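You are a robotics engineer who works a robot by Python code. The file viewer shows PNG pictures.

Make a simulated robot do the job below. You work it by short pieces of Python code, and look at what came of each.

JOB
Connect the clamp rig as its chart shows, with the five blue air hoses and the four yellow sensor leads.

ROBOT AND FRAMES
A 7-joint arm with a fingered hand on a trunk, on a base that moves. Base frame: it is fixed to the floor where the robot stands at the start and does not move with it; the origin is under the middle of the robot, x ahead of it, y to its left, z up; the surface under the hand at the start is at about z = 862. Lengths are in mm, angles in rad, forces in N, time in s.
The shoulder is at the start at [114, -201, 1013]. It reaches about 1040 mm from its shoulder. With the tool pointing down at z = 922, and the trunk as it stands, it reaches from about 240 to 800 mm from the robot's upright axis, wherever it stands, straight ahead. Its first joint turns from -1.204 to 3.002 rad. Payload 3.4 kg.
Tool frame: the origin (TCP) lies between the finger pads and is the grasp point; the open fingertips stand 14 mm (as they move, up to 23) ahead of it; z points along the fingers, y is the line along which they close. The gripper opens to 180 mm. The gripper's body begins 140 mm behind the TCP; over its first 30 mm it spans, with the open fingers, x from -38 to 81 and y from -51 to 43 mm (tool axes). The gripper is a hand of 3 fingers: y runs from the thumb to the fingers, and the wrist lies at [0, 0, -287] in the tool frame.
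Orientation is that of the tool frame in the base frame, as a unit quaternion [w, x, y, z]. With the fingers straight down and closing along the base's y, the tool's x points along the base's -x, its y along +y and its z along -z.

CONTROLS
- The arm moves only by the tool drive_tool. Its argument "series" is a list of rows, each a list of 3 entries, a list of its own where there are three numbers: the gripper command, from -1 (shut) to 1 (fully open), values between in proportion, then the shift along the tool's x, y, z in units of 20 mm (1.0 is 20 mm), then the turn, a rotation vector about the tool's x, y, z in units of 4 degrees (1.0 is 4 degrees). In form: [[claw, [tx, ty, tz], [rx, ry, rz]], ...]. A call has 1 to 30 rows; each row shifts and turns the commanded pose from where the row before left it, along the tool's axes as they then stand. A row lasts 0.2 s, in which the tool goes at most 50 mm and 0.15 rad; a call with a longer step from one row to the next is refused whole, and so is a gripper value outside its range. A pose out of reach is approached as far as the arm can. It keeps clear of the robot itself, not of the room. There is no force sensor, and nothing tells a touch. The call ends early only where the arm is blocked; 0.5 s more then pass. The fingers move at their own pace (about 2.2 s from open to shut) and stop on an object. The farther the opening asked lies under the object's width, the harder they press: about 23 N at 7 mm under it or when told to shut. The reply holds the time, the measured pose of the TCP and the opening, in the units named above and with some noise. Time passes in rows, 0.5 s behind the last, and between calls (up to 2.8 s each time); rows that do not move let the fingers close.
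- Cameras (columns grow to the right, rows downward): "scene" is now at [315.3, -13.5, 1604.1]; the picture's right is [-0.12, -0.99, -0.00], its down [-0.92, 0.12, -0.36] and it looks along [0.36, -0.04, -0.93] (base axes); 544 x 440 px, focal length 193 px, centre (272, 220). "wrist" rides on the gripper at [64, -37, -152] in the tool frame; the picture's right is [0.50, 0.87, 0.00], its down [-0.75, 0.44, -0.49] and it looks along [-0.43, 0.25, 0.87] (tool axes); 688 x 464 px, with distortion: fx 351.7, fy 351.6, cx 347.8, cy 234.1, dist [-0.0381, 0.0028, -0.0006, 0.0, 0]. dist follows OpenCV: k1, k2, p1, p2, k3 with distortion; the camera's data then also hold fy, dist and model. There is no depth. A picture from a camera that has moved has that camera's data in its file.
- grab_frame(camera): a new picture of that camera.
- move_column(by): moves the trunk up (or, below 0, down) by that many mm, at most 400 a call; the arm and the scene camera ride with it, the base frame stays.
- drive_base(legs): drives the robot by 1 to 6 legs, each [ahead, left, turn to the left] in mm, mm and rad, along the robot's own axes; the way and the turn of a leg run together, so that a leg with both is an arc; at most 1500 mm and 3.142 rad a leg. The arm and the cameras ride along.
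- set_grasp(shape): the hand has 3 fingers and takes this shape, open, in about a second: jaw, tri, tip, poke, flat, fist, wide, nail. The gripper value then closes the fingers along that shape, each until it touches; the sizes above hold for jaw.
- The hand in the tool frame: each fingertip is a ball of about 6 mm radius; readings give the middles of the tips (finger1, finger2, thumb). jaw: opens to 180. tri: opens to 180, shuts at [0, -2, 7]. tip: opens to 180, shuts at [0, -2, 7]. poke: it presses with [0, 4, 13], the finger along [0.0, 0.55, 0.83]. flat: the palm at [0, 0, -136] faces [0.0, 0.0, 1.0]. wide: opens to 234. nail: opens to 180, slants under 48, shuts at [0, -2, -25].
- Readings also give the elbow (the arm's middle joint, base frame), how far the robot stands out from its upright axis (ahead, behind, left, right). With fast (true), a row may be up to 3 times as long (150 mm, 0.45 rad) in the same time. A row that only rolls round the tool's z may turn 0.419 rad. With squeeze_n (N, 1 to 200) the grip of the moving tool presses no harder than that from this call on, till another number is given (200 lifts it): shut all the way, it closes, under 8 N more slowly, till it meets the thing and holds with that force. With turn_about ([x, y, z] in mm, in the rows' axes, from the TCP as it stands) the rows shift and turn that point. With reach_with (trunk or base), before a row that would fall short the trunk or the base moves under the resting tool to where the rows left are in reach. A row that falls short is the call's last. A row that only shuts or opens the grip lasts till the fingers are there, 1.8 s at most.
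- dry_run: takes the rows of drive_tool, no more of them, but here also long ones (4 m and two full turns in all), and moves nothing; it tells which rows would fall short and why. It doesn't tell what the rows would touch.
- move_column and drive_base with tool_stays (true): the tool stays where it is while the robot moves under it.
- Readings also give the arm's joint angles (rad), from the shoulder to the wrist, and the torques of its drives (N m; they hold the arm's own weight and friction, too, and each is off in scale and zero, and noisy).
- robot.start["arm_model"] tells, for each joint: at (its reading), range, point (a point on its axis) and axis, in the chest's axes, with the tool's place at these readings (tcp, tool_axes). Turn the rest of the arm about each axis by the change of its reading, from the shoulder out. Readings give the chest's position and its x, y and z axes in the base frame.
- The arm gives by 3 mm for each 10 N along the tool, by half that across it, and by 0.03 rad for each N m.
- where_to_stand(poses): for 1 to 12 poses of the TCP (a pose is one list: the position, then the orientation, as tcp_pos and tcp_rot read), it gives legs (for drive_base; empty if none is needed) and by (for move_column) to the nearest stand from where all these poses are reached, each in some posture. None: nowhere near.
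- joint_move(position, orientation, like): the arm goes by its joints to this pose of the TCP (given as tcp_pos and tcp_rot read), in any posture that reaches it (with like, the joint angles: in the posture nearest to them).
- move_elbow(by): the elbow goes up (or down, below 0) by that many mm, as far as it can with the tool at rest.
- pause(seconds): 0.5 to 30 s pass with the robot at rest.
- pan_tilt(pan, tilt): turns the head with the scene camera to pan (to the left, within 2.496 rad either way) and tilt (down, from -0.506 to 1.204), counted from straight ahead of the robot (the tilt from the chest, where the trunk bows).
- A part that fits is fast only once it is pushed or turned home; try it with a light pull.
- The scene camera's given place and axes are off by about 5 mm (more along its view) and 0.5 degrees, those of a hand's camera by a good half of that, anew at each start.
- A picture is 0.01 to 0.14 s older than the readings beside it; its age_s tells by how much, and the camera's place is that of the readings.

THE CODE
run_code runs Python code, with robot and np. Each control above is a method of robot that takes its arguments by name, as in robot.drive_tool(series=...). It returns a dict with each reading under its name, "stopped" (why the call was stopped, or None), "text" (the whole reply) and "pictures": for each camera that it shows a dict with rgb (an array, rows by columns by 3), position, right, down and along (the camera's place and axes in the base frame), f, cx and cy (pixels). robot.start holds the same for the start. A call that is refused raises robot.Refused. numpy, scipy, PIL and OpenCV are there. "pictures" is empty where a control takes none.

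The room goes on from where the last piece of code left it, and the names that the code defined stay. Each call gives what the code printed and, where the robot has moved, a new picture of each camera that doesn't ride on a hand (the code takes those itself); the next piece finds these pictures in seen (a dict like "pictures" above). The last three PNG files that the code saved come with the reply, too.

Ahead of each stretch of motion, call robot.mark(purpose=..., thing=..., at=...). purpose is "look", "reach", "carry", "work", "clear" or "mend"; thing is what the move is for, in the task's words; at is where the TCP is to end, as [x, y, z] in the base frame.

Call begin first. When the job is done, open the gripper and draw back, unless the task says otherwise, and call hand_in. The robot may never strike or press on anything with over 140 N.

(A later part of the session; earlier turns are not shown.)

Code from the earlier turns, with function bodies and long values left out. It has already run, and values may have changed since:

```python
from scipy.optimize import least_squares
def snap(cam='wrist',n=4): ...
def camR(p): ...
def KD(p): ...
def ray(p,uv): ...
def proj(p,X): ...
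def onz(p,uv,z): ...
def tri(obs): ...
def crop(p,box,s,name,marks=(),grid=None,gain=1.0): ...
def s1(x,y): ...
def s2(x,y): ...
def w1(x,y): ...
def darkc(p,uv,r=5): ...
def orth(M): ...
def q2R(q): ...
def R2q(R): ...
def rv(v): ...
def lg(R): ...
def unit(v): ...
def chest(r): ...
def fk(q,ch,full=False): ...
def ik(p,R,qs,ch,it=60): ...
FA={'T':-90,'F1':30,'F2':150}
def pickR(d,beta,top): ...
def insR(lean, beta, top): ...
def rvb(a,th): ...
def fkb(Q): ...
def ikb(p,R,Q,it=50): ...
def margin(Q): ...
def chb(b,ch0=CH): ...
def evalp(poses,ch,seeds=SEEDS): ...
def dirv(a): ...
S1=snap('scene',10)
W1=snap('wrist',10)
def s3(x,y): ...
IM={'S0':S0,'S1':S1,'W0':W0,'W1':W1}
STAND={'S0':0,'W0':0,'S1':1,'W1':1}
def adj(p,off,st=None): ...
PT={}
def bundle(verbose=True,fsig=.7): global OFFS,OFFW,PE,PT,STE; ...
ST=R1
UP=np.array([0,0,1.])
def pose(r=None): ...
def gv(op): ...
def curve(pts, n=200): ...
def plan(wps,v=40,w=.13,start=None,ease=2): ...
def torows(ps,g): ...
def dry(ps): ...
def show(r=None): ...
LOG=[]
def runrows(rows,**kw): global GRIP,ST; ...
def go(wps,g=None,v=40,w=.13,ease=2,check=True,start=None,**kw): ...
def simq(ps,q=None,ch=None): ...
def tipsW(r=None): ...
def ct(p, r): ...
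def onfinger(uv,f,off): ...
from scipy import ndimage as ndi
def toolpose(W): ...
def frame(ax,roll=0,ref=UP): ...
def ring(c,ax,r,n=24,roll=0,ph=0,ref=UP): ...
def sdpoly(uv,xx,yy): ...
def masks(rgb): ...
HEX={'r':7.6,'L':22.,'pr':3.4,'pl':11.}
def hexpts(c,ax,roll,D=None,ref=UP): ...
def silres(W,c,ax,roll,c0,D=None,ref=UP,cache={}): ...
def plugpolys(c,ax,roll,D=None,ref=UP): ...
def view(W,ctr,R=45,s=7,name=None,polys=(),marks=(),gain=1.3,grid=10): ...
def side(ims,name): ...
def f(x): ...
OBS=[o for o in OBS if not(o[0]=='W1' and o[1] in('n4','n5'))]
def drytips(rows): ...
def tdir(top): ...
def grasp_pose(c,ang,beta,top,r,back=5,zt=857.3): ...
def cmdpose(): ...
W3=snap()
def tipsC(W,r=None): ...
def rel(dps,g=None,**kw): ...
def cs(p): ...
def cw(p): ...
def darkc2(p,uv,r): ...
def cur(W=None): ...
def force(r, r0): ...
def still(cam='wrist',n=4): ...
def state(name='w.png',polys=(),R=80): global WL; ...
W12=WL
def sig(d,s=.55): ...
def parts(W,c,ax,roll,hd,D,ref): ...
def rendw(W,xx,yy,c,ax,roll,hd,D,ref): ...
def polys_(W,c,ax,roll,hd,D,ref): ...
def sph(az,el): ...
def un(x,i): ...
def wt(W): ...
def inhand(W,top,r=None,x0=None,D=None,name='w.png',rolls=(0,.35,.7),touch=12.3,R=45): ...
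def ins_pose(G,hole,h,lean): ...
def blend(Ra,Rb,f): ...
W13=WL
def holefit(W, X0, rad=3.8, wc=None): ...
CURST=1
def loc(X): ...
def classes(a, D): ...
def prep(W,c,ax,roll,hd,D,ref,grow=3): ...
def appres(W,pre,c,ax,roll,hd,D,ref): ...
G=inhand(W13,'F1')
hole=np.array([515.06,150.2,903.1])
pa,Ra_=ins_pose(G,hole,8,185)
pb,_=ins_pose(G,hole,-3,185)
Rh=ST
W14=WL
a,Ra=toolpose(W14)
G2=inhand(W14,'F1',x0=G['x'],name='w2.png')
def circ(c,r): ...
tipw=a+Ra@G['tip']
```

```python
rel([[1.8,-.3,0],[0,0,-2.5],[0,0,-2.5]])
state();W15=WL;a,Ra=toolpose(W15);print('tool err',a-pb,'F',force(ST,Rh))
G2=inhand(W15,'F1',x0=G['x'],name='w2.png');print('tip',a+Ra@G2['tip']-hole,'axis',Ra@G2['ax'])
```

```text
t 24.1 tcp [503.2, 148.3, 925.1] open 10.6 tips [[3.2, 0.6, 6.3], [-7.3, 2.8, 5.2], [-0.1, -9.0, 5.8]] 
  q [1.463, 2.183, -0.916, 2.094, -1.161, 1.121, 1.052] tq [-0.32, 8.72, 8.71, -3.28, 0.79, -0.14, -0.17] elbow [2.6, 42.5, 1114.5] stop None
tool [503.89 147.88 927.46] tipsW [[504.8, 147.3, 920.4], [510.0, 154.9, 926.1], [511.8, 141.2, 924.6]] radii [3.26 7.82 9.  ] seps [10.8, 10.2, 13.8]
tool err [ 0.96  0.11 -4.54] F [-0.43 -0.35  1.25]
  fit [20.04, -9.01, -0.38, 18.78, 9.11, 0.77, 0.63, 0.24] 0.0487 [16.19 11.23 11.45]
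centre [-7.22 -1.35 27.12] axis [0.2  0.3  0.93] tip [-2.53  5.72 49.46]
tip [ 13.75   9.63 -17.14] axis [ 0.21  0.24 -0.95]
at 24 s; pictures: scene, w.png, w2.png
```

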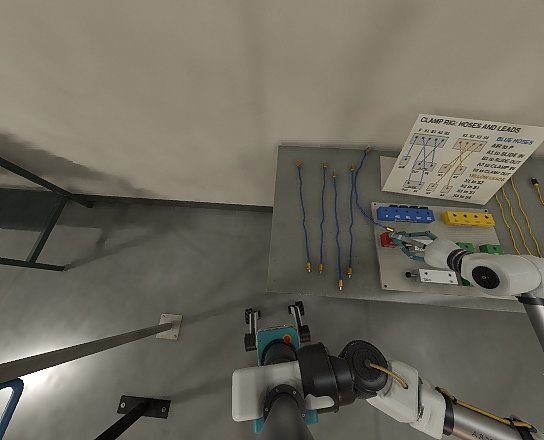

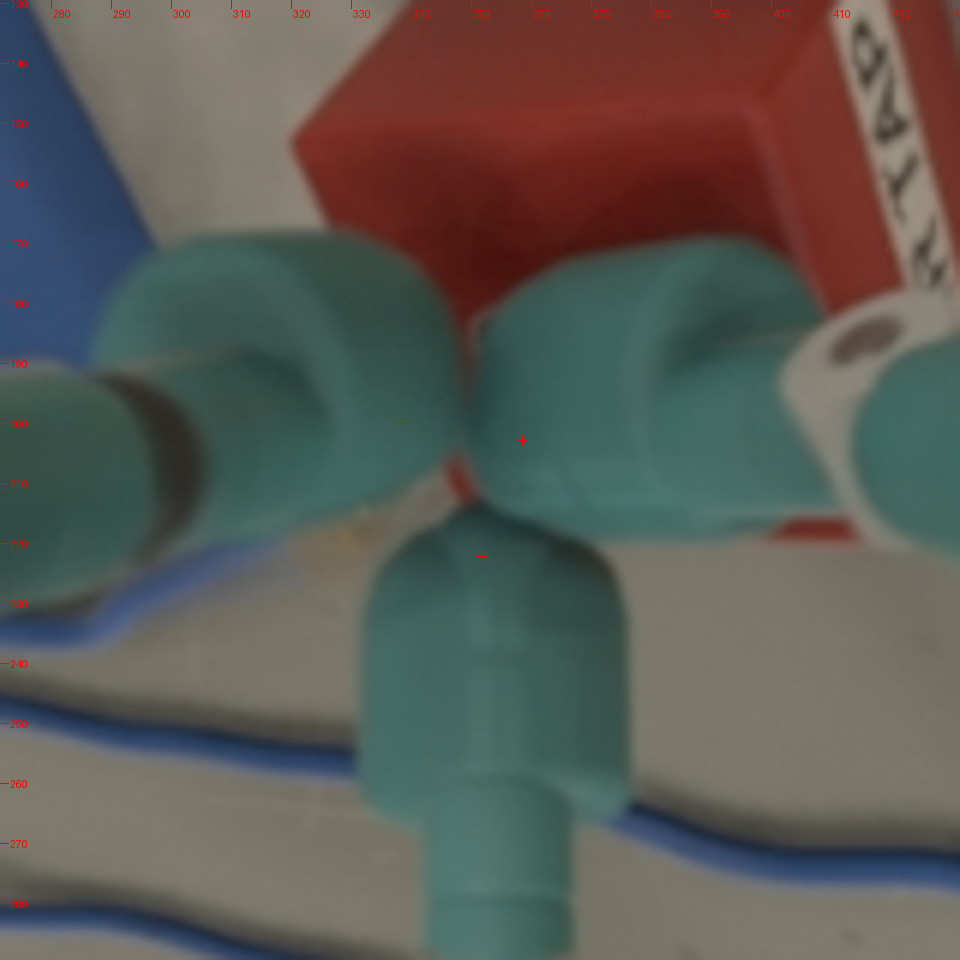

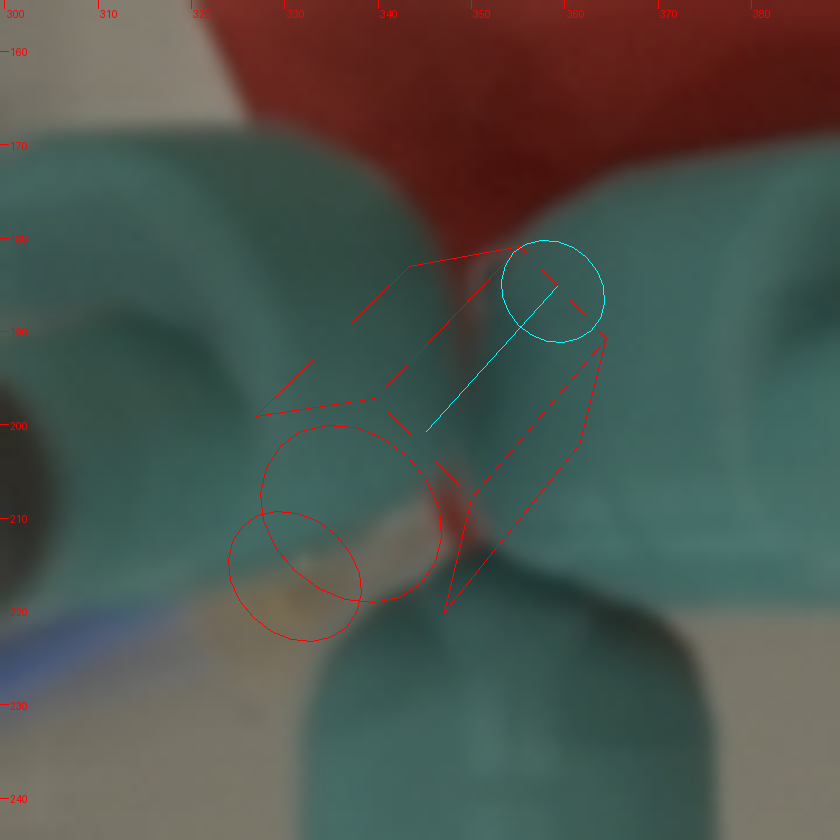

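```python
W16=still();S16=snap('scene',8)
crop(W16,(0,0,688,464),2,'w2.png',gain=1.2)
crop(S16,(310,135,470,290),7,'s.png',gain=1.2,grid=10)
```

```text
at 25 s; pictures: w2.png, s.png
```

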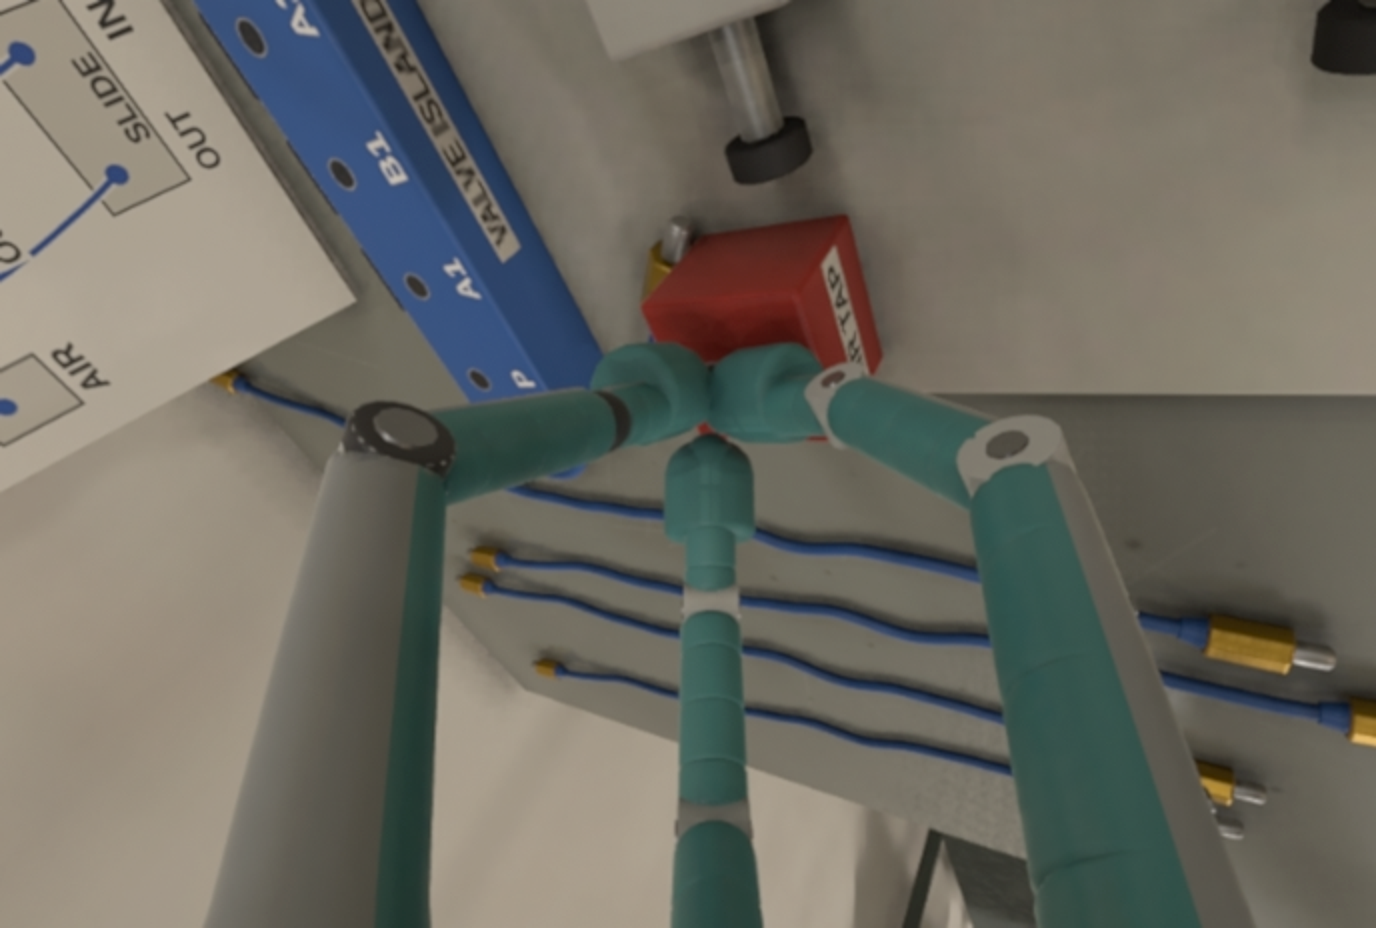

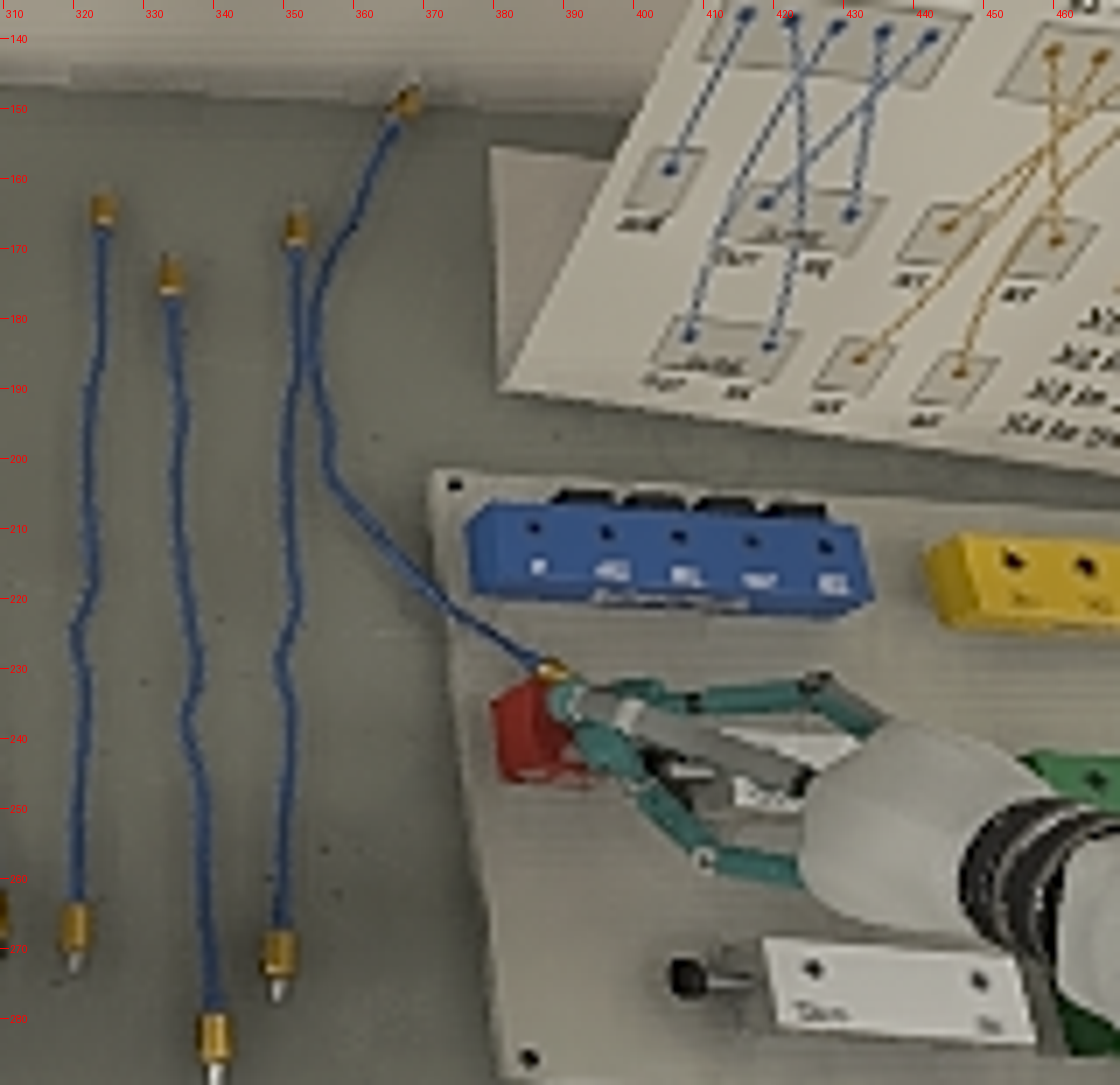

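```python
def s4(x,y): return (310+x/7-.5,135+y/7-.5)
def cs(p): return adj(p,OFFS)
Sx=cs(S16);Wx=cw(W16)
for a,z in [((553,670),869),((500,645),868),((447,612),865),((385,545),860),((331,470),855),((316,360),854),((330,255),854),((405,100),858)]: print('hose',onz(Sx,s4(*a),z))
print('pin',onz(Wx,(340,113),869),onz(Wx,(335,131),869))
for nm_,a,z in [('plate FL',(431,468),862),('valve top FL',(487,505),896.7),('valve top NL',(487,585),896.7),('valve bot NL',(470,595),862),('chart BL',(498,391),851),('chart back',(490,147),851),('table rear',(200,92),851),('table rear',(480,108),851)]: print(nm_,onz(Sx,s4(*a),z))
print('plate corner',onz(cw(W3),(304,95),862))
E=[onz(cw(W3),uv,851) for uv in [(280,0),(330,75),(385,153),(470,283),(527,369)]];print('front edge',np.array(E))
E2=[onz(cs(S1),uv,851) for uv in [(267,291),(350,296),(450,303),(540,311)]];print(np.array(E2))
print('front edge W1',[onz(cw(W1),uv,851) for uv in [(400,0),(468,77),(503,118),(344,269),(217,386)]])
print('AIR top',[onz(cw(W13),uv,903.1) for uv in [(342,124),(416,113),(438,178)]])
```

```text
hose [549.9  136.81 869.  ]
hose [565.77 162.7  868.  ]
hose [587.57 186.96 865.  ]
hose [632.62 212.07 860.  ]
hose [685.36 232.9  855.  ]
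hose [763.6  228.29 854.  ]
hose [842.47 205.64 854.  ]
hose [964.54 134.59 858.  ]
pin [530.99 119.4  869.  ] [540.69 129.38 869.  ]
plate FL [681.93 175.76 862.  ]
valve top FL [640.57 168.28 896.7 ]
valve top NL [591.49 178.93 896.7 ]
valve bot NL [598.98 169.79 862.  ]
chart BL [740.32 116.79 851.  ]
chart back [929.18  80.68 851.  ]
table rear [981.36 270.32 851.  ]
table rear [962.38  80.33 851.  ]
plate corner [333.14 206.93 862.  ]
front edge [[290.51 173.6  851.  ]
 [295.11 216.93 851.  ]
 [298.4  276.18 851.  ]
 [312.64 420.2  851.  ]
 [327.05 588.75 851.  ]]
[[ 332.42  622.06  851.  ]
 [ 310.75  322.93  851.  ]
 [ 282.19  -26.41  851.  ]
 [ 251.95 -328.19  851.  ]]
front edge W1 [array([314.01, 438.27, 851.  ]), array([325.22, 551.89, 851.  ]), array([332.48, 620.71, 851.  ]), array([632.24, 594.87, 851.  ]), array([1005.14,  558.3 ,  851.  ])]
AIR top [array([527.  , 125.27, 903.1 ]), array([482.87, 128.96, 903.1 ]), array([483.4 , 170.07, 903.1 ])]
at 25 s; pictures: none, as the robot has not moved
```

```python
def vertR(f,az):
    # fingers straight down, finger f on the side az
    t=np.r_[dirv(az),0];z=-UP;return np.array([t,np.cross(z,t),z]).T@rv([0,0,-np.radians(FA[f])])
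Rv=vertR('T',295);pv=np.array([640,215,915.])
robot.mark(purpose='mend',thing='first blue air hose',at=[640,215,866])
p0,R0_=cur()
go([(p0+[10,15,45],blend(R0_,Rv,.3)),(pv+[-10,0,40],Rv),(pv,Rv)],g=gv(30),start=(p0,R0_))
W17=still();S17=snap('scene',8)
crop(W17,(0,0,688,464),2,'w2.png',gain=1.2,grid=50,marks=[tuple(proj(cw(W17),onz(Sx,s4(*a),z))) for a,z in [((500,645),868),((447,612),865),((385,545),860),((331,470),855)]])
```

```text
t 27.1 tcp [640.7, 216.4, 917.0] open 30.6 tips [[17.6, 10.7, 6.9], [-19.3, 11.2, 6.9], [-0.6, -21.7, 7.4]] 
  q [-0.054, 2.276, 0.236, 1.475, -0.902, 1.431, 1.325] tq [17.12, 15.14, 7.68, -5.4, 0.68, 0.15, -0.1] elbow [293.8, 114.0, 1240.3] stop None
  rows 8 err [0.7 1.4 2. ] [-0.   -0.   -0.04]
at 27 s; pictures: scene, w2.png
```

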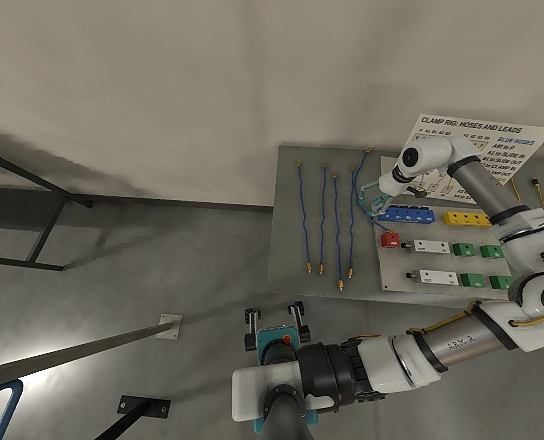

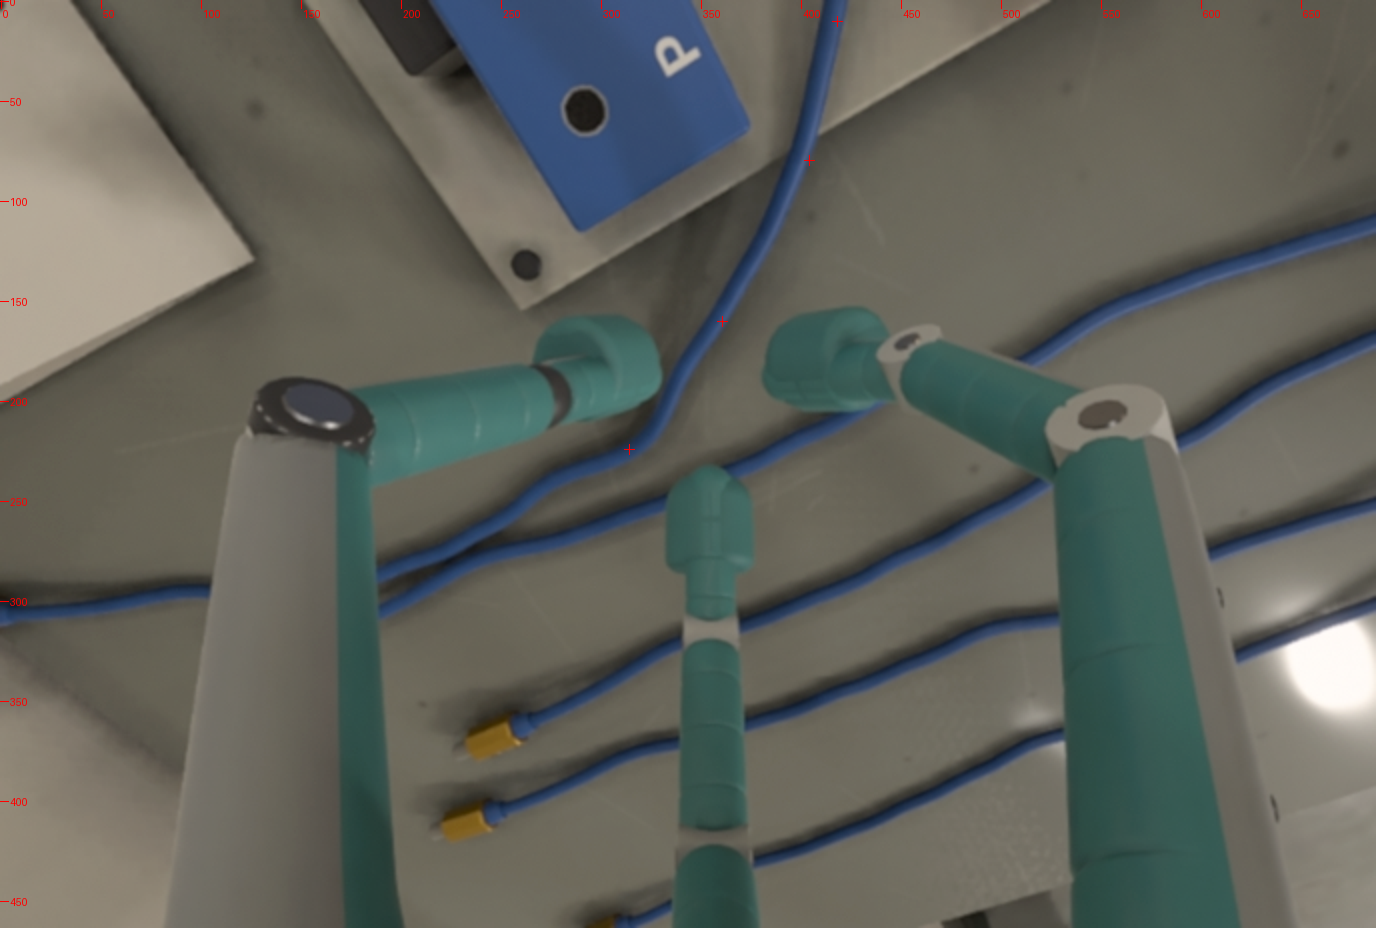

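```python
def blueness(W):
    a=W['rgb'].astype(float);return (a[...,2]-a[...,0])/(a.sum(2)+30)
def trihose(W,uv,S,zs=np.arange(845,900,.5),fn=None):
    b=ndi.gaussian_filter((fn or blueness)(S),.6);X=np.array([onz(W,uv,z) for z in zs]);v=ndi.map_coordinates(b,proj(S,X).T[::-1],order=1);return X[v.argmax()],v.max()
def width(W,uv,d):
    a=W['rgb'].astype(float);b=a[...,2]-a[...,0];d=unit(d);n=np.array([-d[1],d[0]]);s=np.arange(-12,12.01,.1);out=[]
    for k in(-2,0,2):
        P=np.array(uv)+k*d+s[:,None]*n;v=ndi.map_coordinates(b,P.T[::-1],order=1);m=v>(np.percentile(v,85)+v.min())/2;out.append((m.sum()*.1,s[m].mean()))
    w,o=np.mean(out,0);return w,np.array(uv)+o*n
for uv,d in [((411,30),(-.2,1)),((398,82),(-.35,1)),((382,120),(-.5,1)),((362,152),(-.6,1)),((339,188),(-.55,1)),((305,229),(-1,.35)),((230,272),(-1,.5))]:
    w,u=width(W17,uv,d);X,v=trihose(cw(W17),u,cs(S16));print(uv,X,round(v,2),'dia',round(w*((X-W17['position'])@W17['along'])/351.7,2))
IM['W17']=W17;STAND['W17']=1
X,r_,n,uv=holefit(W17,loc(PT['P']));print(X-loc(PT['P']),r_);OBS+=[('W17','P',uv,.3),('W17','scFL',darkc(W17,(262.5,132),10),.5)]
```

```text
(411, 30) [572.88 168.27 868.5 ] 0.09 dia 5.43
(398, 82) [592.61 180.31 899.5 ] 0.27 dia 4.71
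(382, 120) [609.06 198.2  863.  ] 0.12 dia 5.64
(362, 152) [629.19 209.07 858.5 ] 0.1 dia 5.79
(339, 188) [655.55 220.52 855.5 ] 0.1 dia 6.51
(305, 229) [694.07 233.54 852.5 ] 0.12 dia 6.13
(230, 272) [767.06 233.24 850.  ] 0.15 dia 10.45
[-0.09  0.03  0.  ] 4.2567717573851915
at 27 s; pictures: none, as the robot has not moved
```

```python
ph=np.array([633,211,865.])+4*np.r_[dirv(115),0]
go([(ph+[0,0,25],Rv),(ph,Rv)],g=gv(22),v=16,start=cur(W17))
a=state(None);print(toolpose(WL)[0]-ph)
rel([[0,0,0],[0,0,0]],g=-1,squeeze_n=5);b=state(None);side([a,b],'w.png')
```

```text
t 28.6 tcp [630.5, 215.1, 865.8] open 22.6 tips [[15.3, 8.3, 6.5], [-14.8, 9.7, 7.2], [0.9, -18.3, 6.9]] 
  q [-0.068, 2.229, 0.194, 1.567, -0.956, 1.332, 1.365] tq [15.32, 15.18, 8.13, -4.97, 0.64, 0.17, -0.1] elbow [294.0, 103.4, 1223.7] stop None
  rows 6 err [-0.81  0.47  0.8 ] [-0.   -0.   -0.04]
tool [631.19 214.04 865.33] tipsW [[613.8, 215.1, 858.8], [640.5, 229.1, 858.1], [638.1, 197.1, 858.4]] radii [17.41 17.7  18.32] seps [30.1, 30.3, 32.1]
[-0.12 -0.59  0.33]
t 30.2 tcp [630.9, 215.0, 865.9] open 1.5 tips [[8.2, 6.6, 7.8], [-8.2, 6.5, 7.9], [0.4, -9.0, 8.0]] 
  q [-0.07, 2.229, 0.194, 1.566, -0.956, 1.332, 1.363] tq [15.28, 15.6, 7.75, -4.65, 0.72, 0.26, -0.1] elbow [294.0, 103.4, 1223.7] stop None
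tool [631.56 213.92 865.44] tipsW [[621.3, 216.4, 857.6], [636.2, 223.3, 857.5], [635.0, 205.6, 857.4]] radii [10.53 10.46  9.01] seps [16.4, 17.4, 17.7]
at 30 s; pictures: scene, w.png
```

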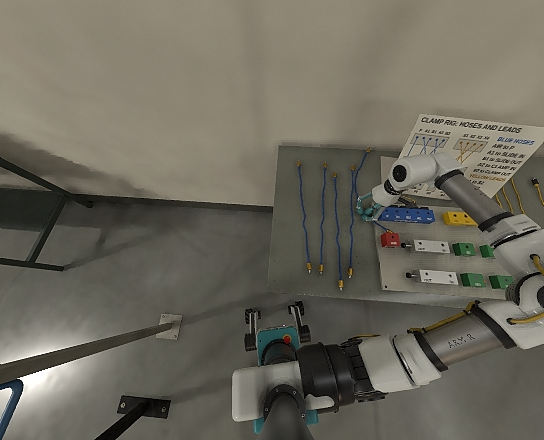

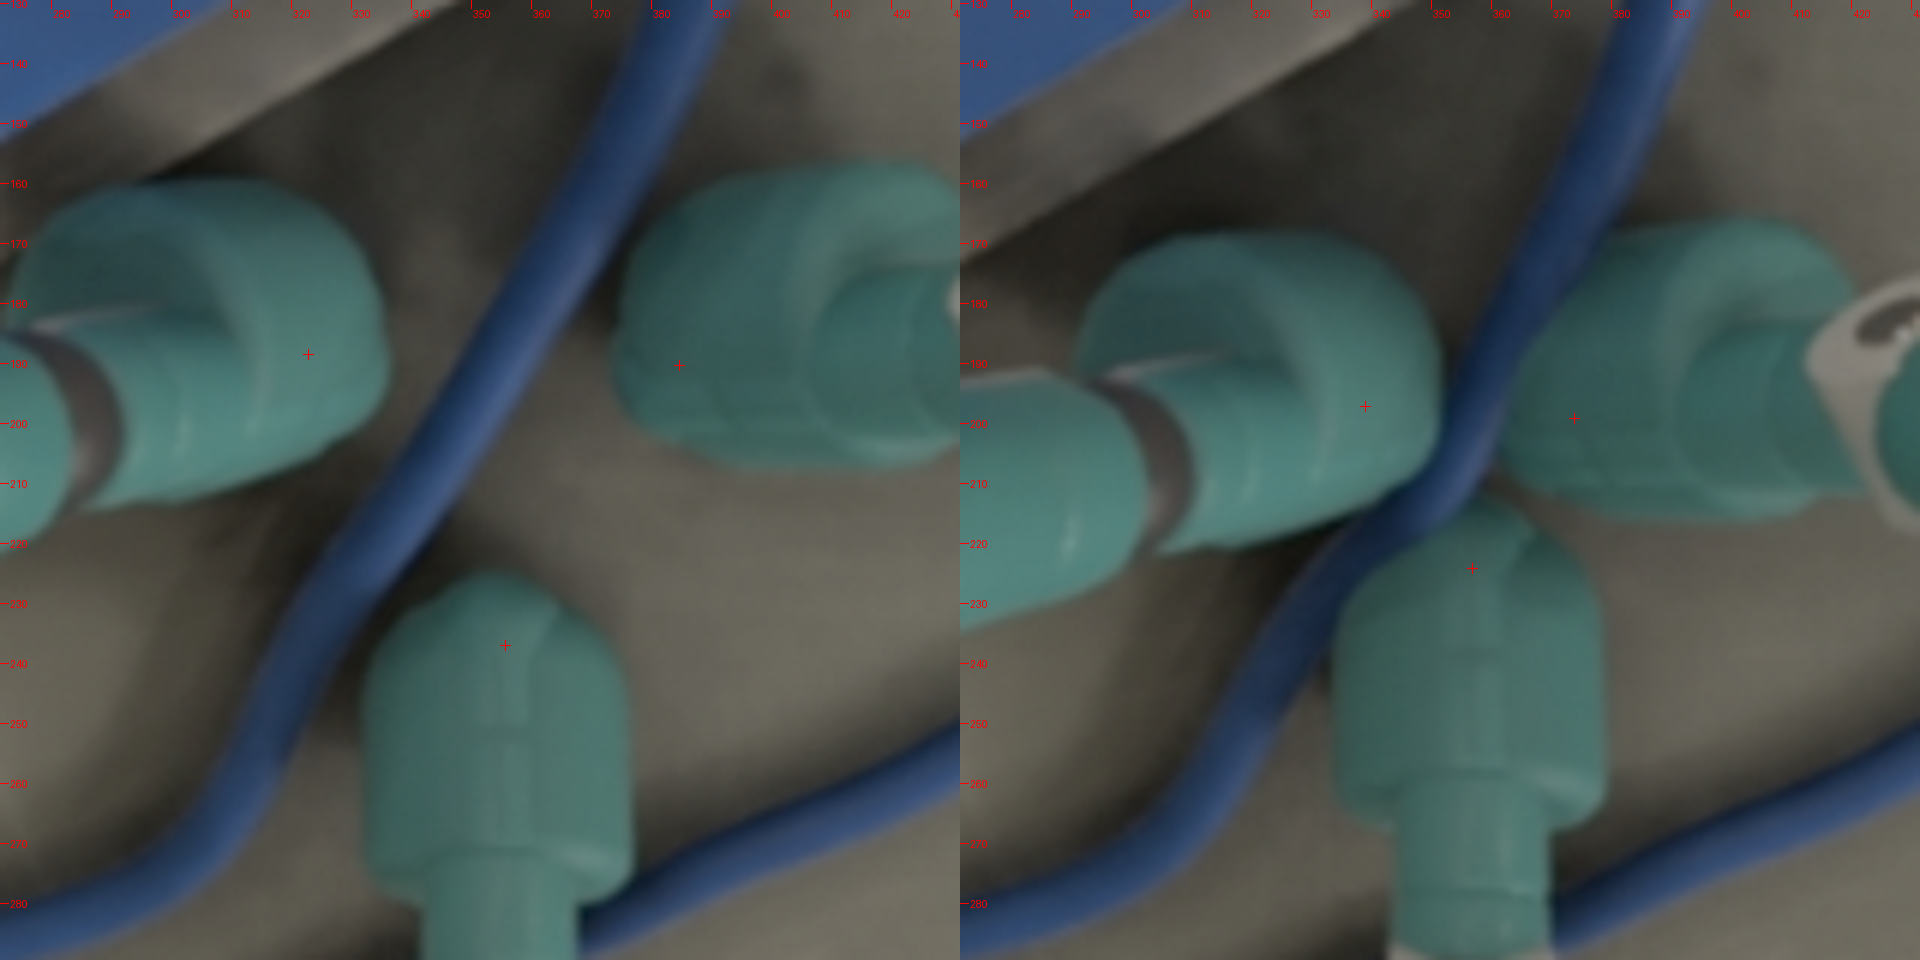

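```python
p0,R0_=cur(WL);Rv2=vertR('T',268)
robot.mark(purpose='mend',thing='first blue air hose, to the table edge',at=[400,250,866])
go([(p0+[12,25,50],R0_),(p0+[0,45,115],blend(R0_,Rv2,.6)),(np.array([470,255,965.]),Rv2)],v=25,start=(p0,R0_))
W18=still();S18=snap('scene',6)
crop(W18,(0,0,688,464),2,'w2.png',gain=1.2,grid=50);crop(S18,(290,135,470,315),6,'s.png',gain=1.2,grid=10)
```

```text
t 33.3 tcp [467.9, 256.0, 962.0] open 1.1 tips [[8.2, 6.6, 7.8], [-8.2, 6.5, 7.9], [0.5, -8.0, 8.0]] 
  q [0.545, 2.224, -0.021, 1.963, -0.895, 1.531, 2.016] tq [7.4, 15.54, 7.46, -5.9, 0.88, 0.36, -0.17] elbow [152.6, 81.6, 1247.7] stop None
  rows 13 err [-2.1  1.  -3. ] [ 0.35  0.11 -0.06]
at 34 s; pictures: scene, w2.png, s.png
```

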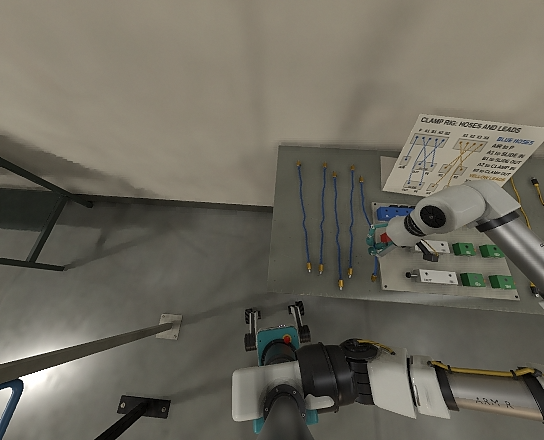

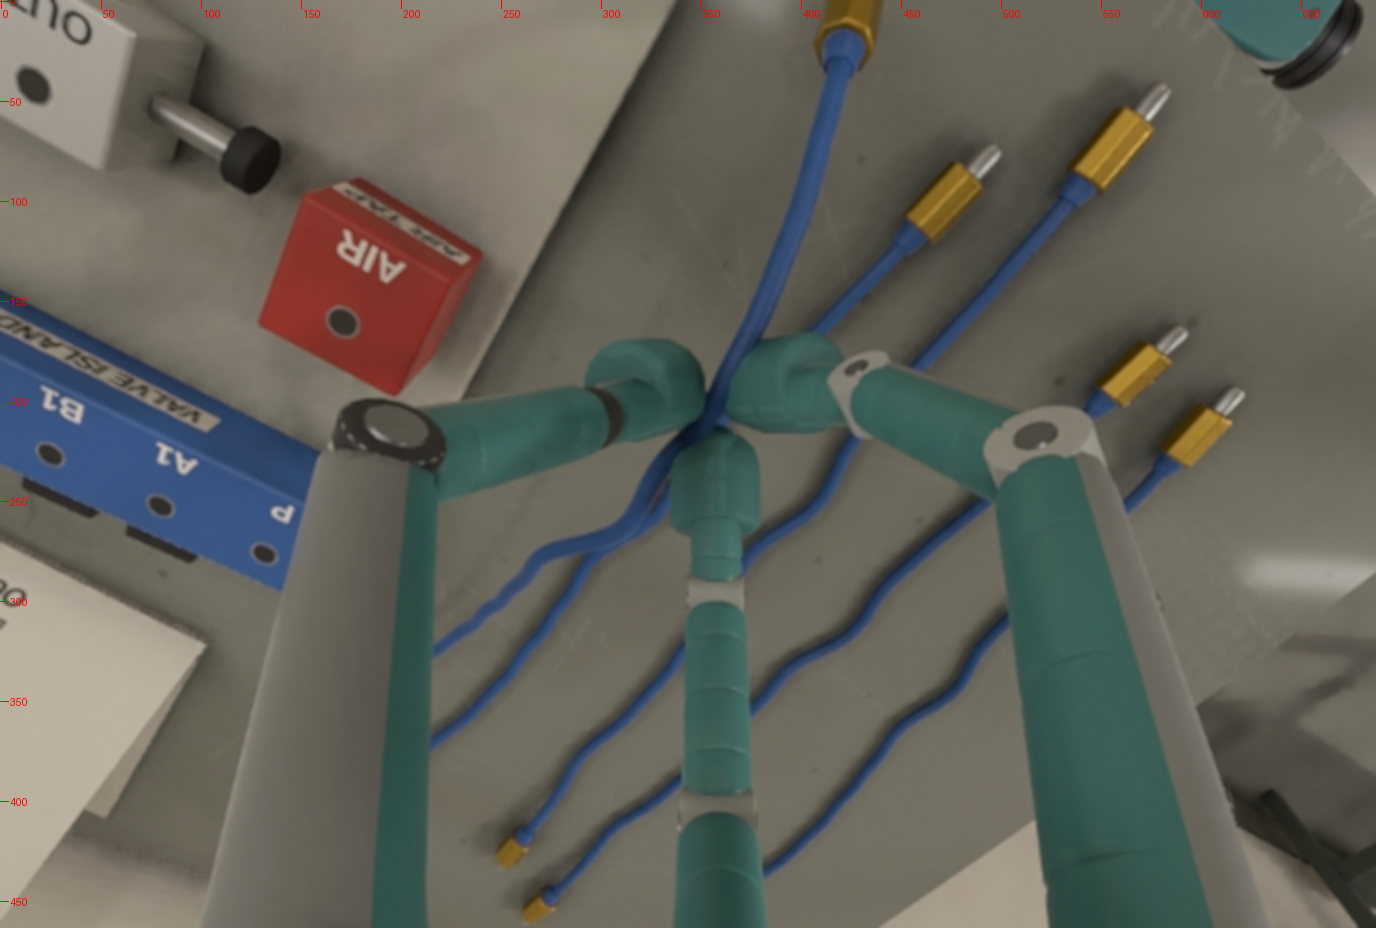

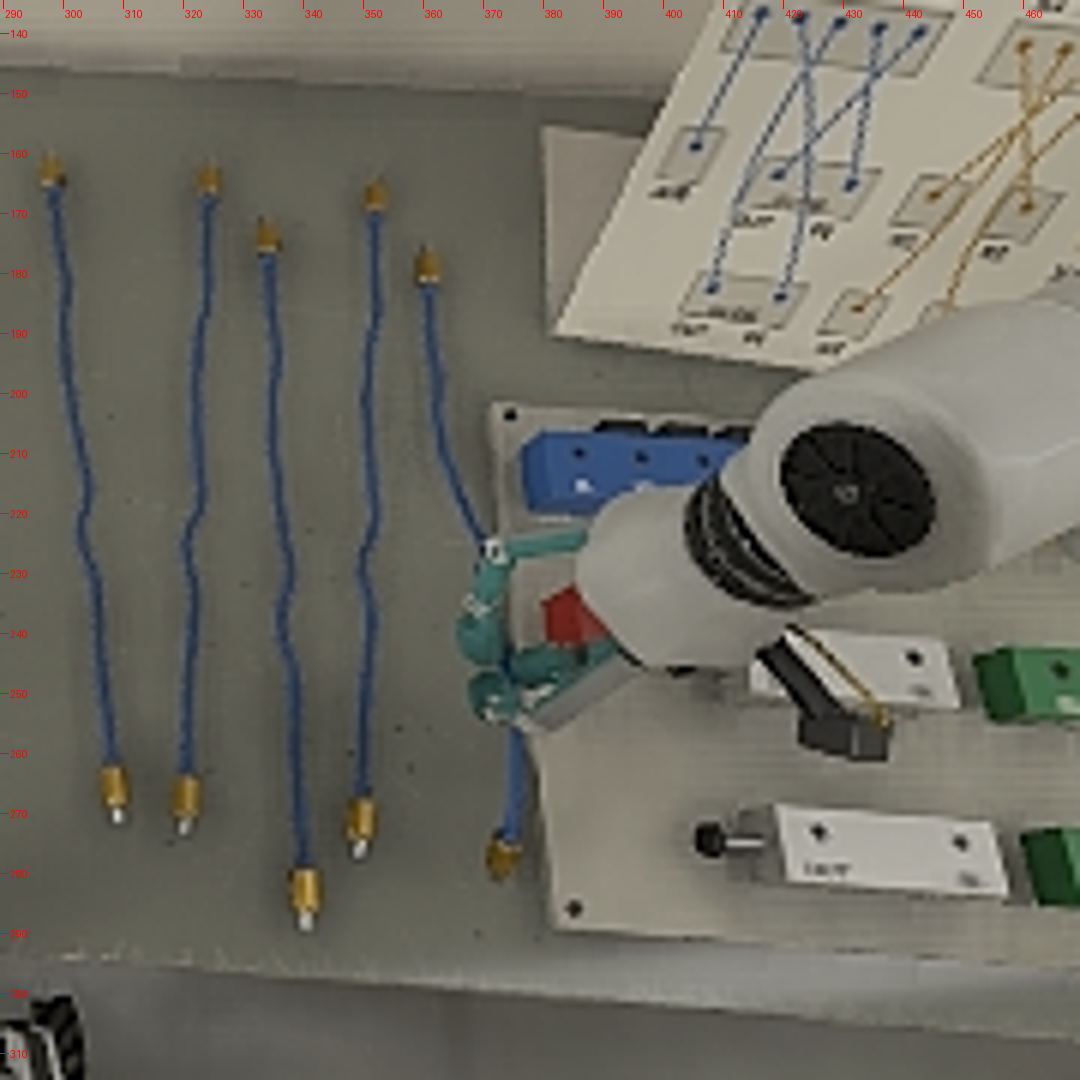

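```python
Xb,e=tri([(cw(W18),(423,14)),(cs(S18),(373.2,275.3))]);print(Xb,e);a,Ra=toolpose(W18);print(a,np.linalg.norm(Xb-(a-[0,0,8])))
def edge_x(y): return 282.5+(y+26)*0.073
print(edge_x(174),edge_x(276),edge_x(420),edge_x(589),[onz(cw(W18),uv,851) for uv in[(612,17),(687,98)]])
for pit in(40,50,55):
  for y in (260,350,450):
    R=pickR(dirv(180),pit,'F1');ps=plan([(np.array([edge_x(y)-10,y,950.]),R),(np.array([edge_x(y)-38,y,848.]),R)]);o=simq(ps);print(pit,y,dry(ps).split('\n')[0][:150],o[-1][0],round(o[-1][1],1),o[-1][2].round())
```

```text
[375.84 247.5  899.27] [1.4430944928292124, 1.4430944928292628]
[468.   255.2  962.15] 107.53347159943937
297.1 304.546 315.058 327.395 [array([308.34, 364.44, 851.  ]), array([316.68, 454.35, 851.  ])]
40 260 every row is in reach [ 0.15  2.24 -0.27  2.15 -0.78  1.66  1.43] 0.0 [ 244.   87. 1234.]
40 350 every row is in reach [-0.14  2.22  0.12  2.22 -0.67  1.58  1.69] 0.0 [ 306.  100. 1211.]
40 450 every row is in reach [-0.47  2.34  0.55  2.2  -0.55  1.46  1.91] 0.0 [ 386.  147. 1189.]
50 260 every row is in reach [ 0.38  2.21 -0.36  2.24 -0.85  1.62  1.48] 0.0 [ 192.   74. 1234.]
50 350 every row is in reach [ 0.04  2.19  0.08  2.3  -0.73  1.52  1.75] 0.0 [ 266.   86. 1220.]
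50 450 every row is in reach [-0.34  2.32  0.55  2.29 -0.62  1.38  1.98] 0.0 [ 359.  137. 1210.]
55 260 every row is in reach [ 0.5   2.2  -0.41  2.28 -0.88  1.6   1.5 ] 0.0 [ 166.   68. 1230.]
55 350 every row is in reach [ 0.14  2.17  0.05  2.34 -0.77  1.5   1.78] 0.0 [ 246.   79. 1221.]
55 450 every row is in reach [-0.27  2.31  0.54  2.33 -0.65  1.34  2.01] 0.0 [ 344.  134. 1222.]
at 34 s; pictures: scene
```

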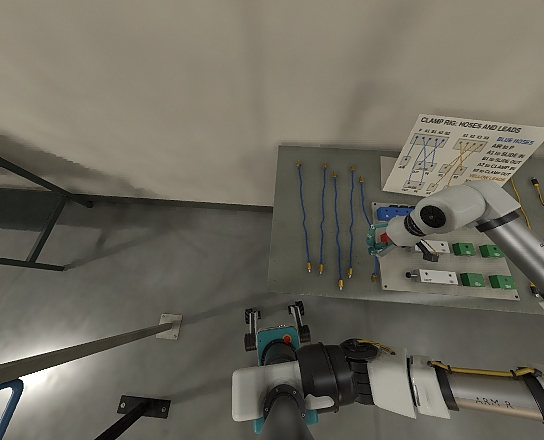

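```python
p0,R0_=cur(W18);Rv3=vertR('T',266);pl=np.array([380,257,867.])
go([(np.array([382,257,955.]),Rv3),(pl,Rv3)],v=25,start=(p0,R0_))
rel([[0,0,0],[0,0,0]],g=gv(34))
Rp=pickR(dirv(183),48,'F1');pp=np.array([276,252,885.]);p0,R0_=cur()
robot.mark(purpose='reach',thing='near plug of the first blue air hose',at=[268,252,850])
go([(p0+[-5,0,45],blend(R0_,Rp,.15)),(pp+[15,0,25],Rp),(pp,Rp)],start=(p0,R0_))
W19=still();S19=snap('scene',6)
crop(W19,(0,0,688,464),2,'w2.png',gain=1.2,grid=50);crop(S19,(320,240,420,330),10,'s.png',gain=1.2,grid=10)
```

```text
t 36.3 tcp [380.6, 257.1, 868.0] open 1.5 tips [[8.2, 6.6, 7.8], [-8.2, 6.5, 7.9], [0.5, -8.0, 8.0]] 
  q [0.918, 2.135, -0.414, 2.316, -1.072, 1.438, 2.187] tq [2.75, 13.01, 6.5, -4.33, 0.7, 0.2, -0.11] elbow [91.0, 48.6, 1192.3] stop None
  rows 8 err [0.6 0.1 1. ] [-0.01 -0.23 -0.01]
t 37.4 tcp [380.6, 257.1, 868.2] open 35.4 tips [[19.6, 12.4, 7.4], [-19.4, 12.3, 7.4], [-0.2, -23.4, 6.8]] 
  q [0.916, 2.135, -0.414, 2.316, -1.072, 1.438, 2.187] tq [3.17, 13.37, 6.98, -4.44, 0.76, 0.25, -0.12] elbow [91.0, 48.6, 1192.3] stop None
t 39.9 tcp [275.0, 250.2, 884.8] open 35.4 tips [[19.6, 12.4, 7.4], [-19.4, 12.3, 7.4], [-0.2, -23.4, 6.8]] 
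  q [0.387, 2.164, -0.246, 2.187, -0.826, 1.789, 1.491] tq [8.1, 15.31, 6.97, -3.39, 0.77, 0.7, -0.11] elbow [194.7, 70.2, 1224.4] stop None
  rows 10 err [-1.  -1.8 -0.2] [-0.39  0.2   0.02]
at 40 s; pictures: scene, w2.png, s.png
```

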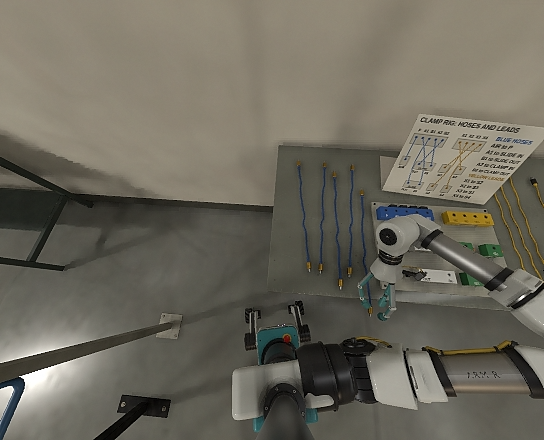

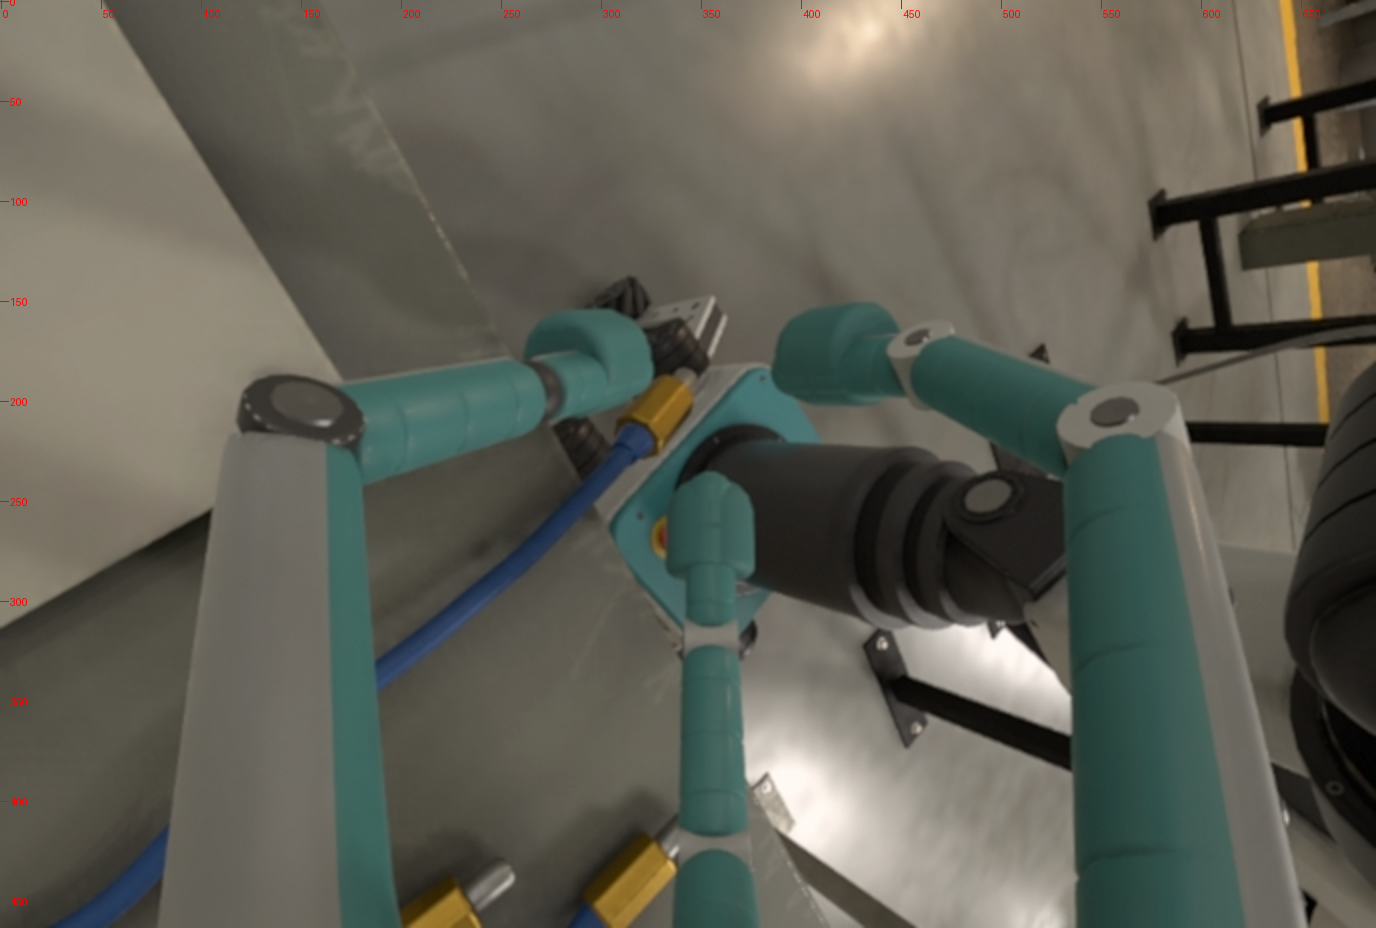

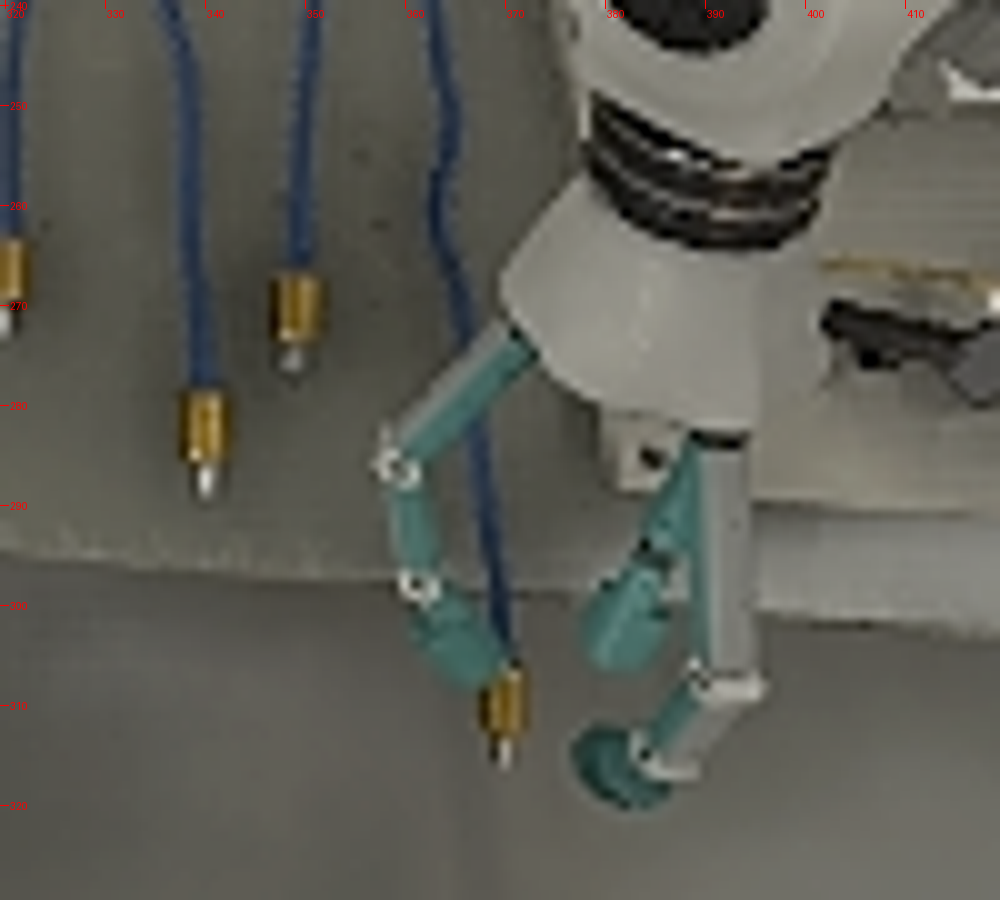

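```python
def freefit(W,c0,az,el,D=None,S=None,suv=None,z=None,zs=.4,els=None,rolls=(.5,0),name='w.png',R=40,prior=None):
    D=D or HEX;Wc=cw(W);c0=np.array(c0,float)
    def un(x):
        ax=sph(x[3],x[4]);u,v=frame(ax,0,UP);return x[:3],ax,x[5],unit(-ax+x[6]*u+x[7]*v),D,UP
    def f(x,pre):
        e=appres(Wc,pre,*un(x));e=e/np.sqrt(1+(e/1.2)**2)**.5;ex=[x[6:8]*1.5]
        if S is not None: ex.append((proj(cs(S),x[:3])-suv)/.15)
        if z is not None: ex.append([(x[2]-z)/zs*4])
        if els is not None: ex.append([(x[4]-el)/els*4])
        if prior is not None: ex.append(prior(x))
        return np.concatenate([e]+ex)
    best=None
    for ro in (rolls if D['n']==6 else (0,)):
        x=np.r_[c0,az,el,ro,0,0]
        for k in range(3):
            pre=prep(Wc,*un(x));sol=least_squares(f,x,args=(pre,),x_scale=[1,1,1,3,3,.1,.1,.1],max_nfev=12);x=sol.x
        sc=sol.cost/len(sol.fun);print('  fit',x.round(2).tolist(),round(sc,4))
        if best is None or sc<best[0]: best=(sc,x)
    x=best[1];im=view(Wc,x[:3],R,400/R,name,polys=polys_(Wc,*un(x)))
    return dict(x=x,c=x[:3],ax=un(x)[1],az=x[3],el=x[4],im=im,D=D)
X,e=tri([(cw(W19),(328,207)),(cs(S19),(369.4,309.6))]);Xt,e2=tri([(cw(W19),(343.5,187)),(cs(S19),(369.6,315.7))]);print(X,e,Xt,e2,unit(Xt-X))
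F=freefit(W19,X,180,-25);F2_=freefit(W19,X,180,-25,S=S19,suv=(369.4,309.6),name=None);side([F['im'],F2_['im']],'w.png')
```

```text
[261.8  255.08 839.77] [0.1785984684247072, 0.1785984684246886] [241.05 254.46 831.87] [0.67764957620542, 0.6776495762053776] [-0.93 -0.03 -0.36]
  fit [263.42, 254.17, 842.07, 179.79, -21.42, 0.62, -0.22, 0.08] 0.0529
  fit [263.42, 254.17, 842.07, 179.79, -21.42, 0.62, -0.22, 0.08] 0.0529
  fit [262.67, 254.69, 840.71, 180.01, -21.04, 0.62, -0.15, 0.04] 0.0533
  fit [262.66, 254.71, 840.68, 179.98, -21.03, 0.62, -0.14, 0.04] 0.0533
at 40 s; pictures: w.png
```

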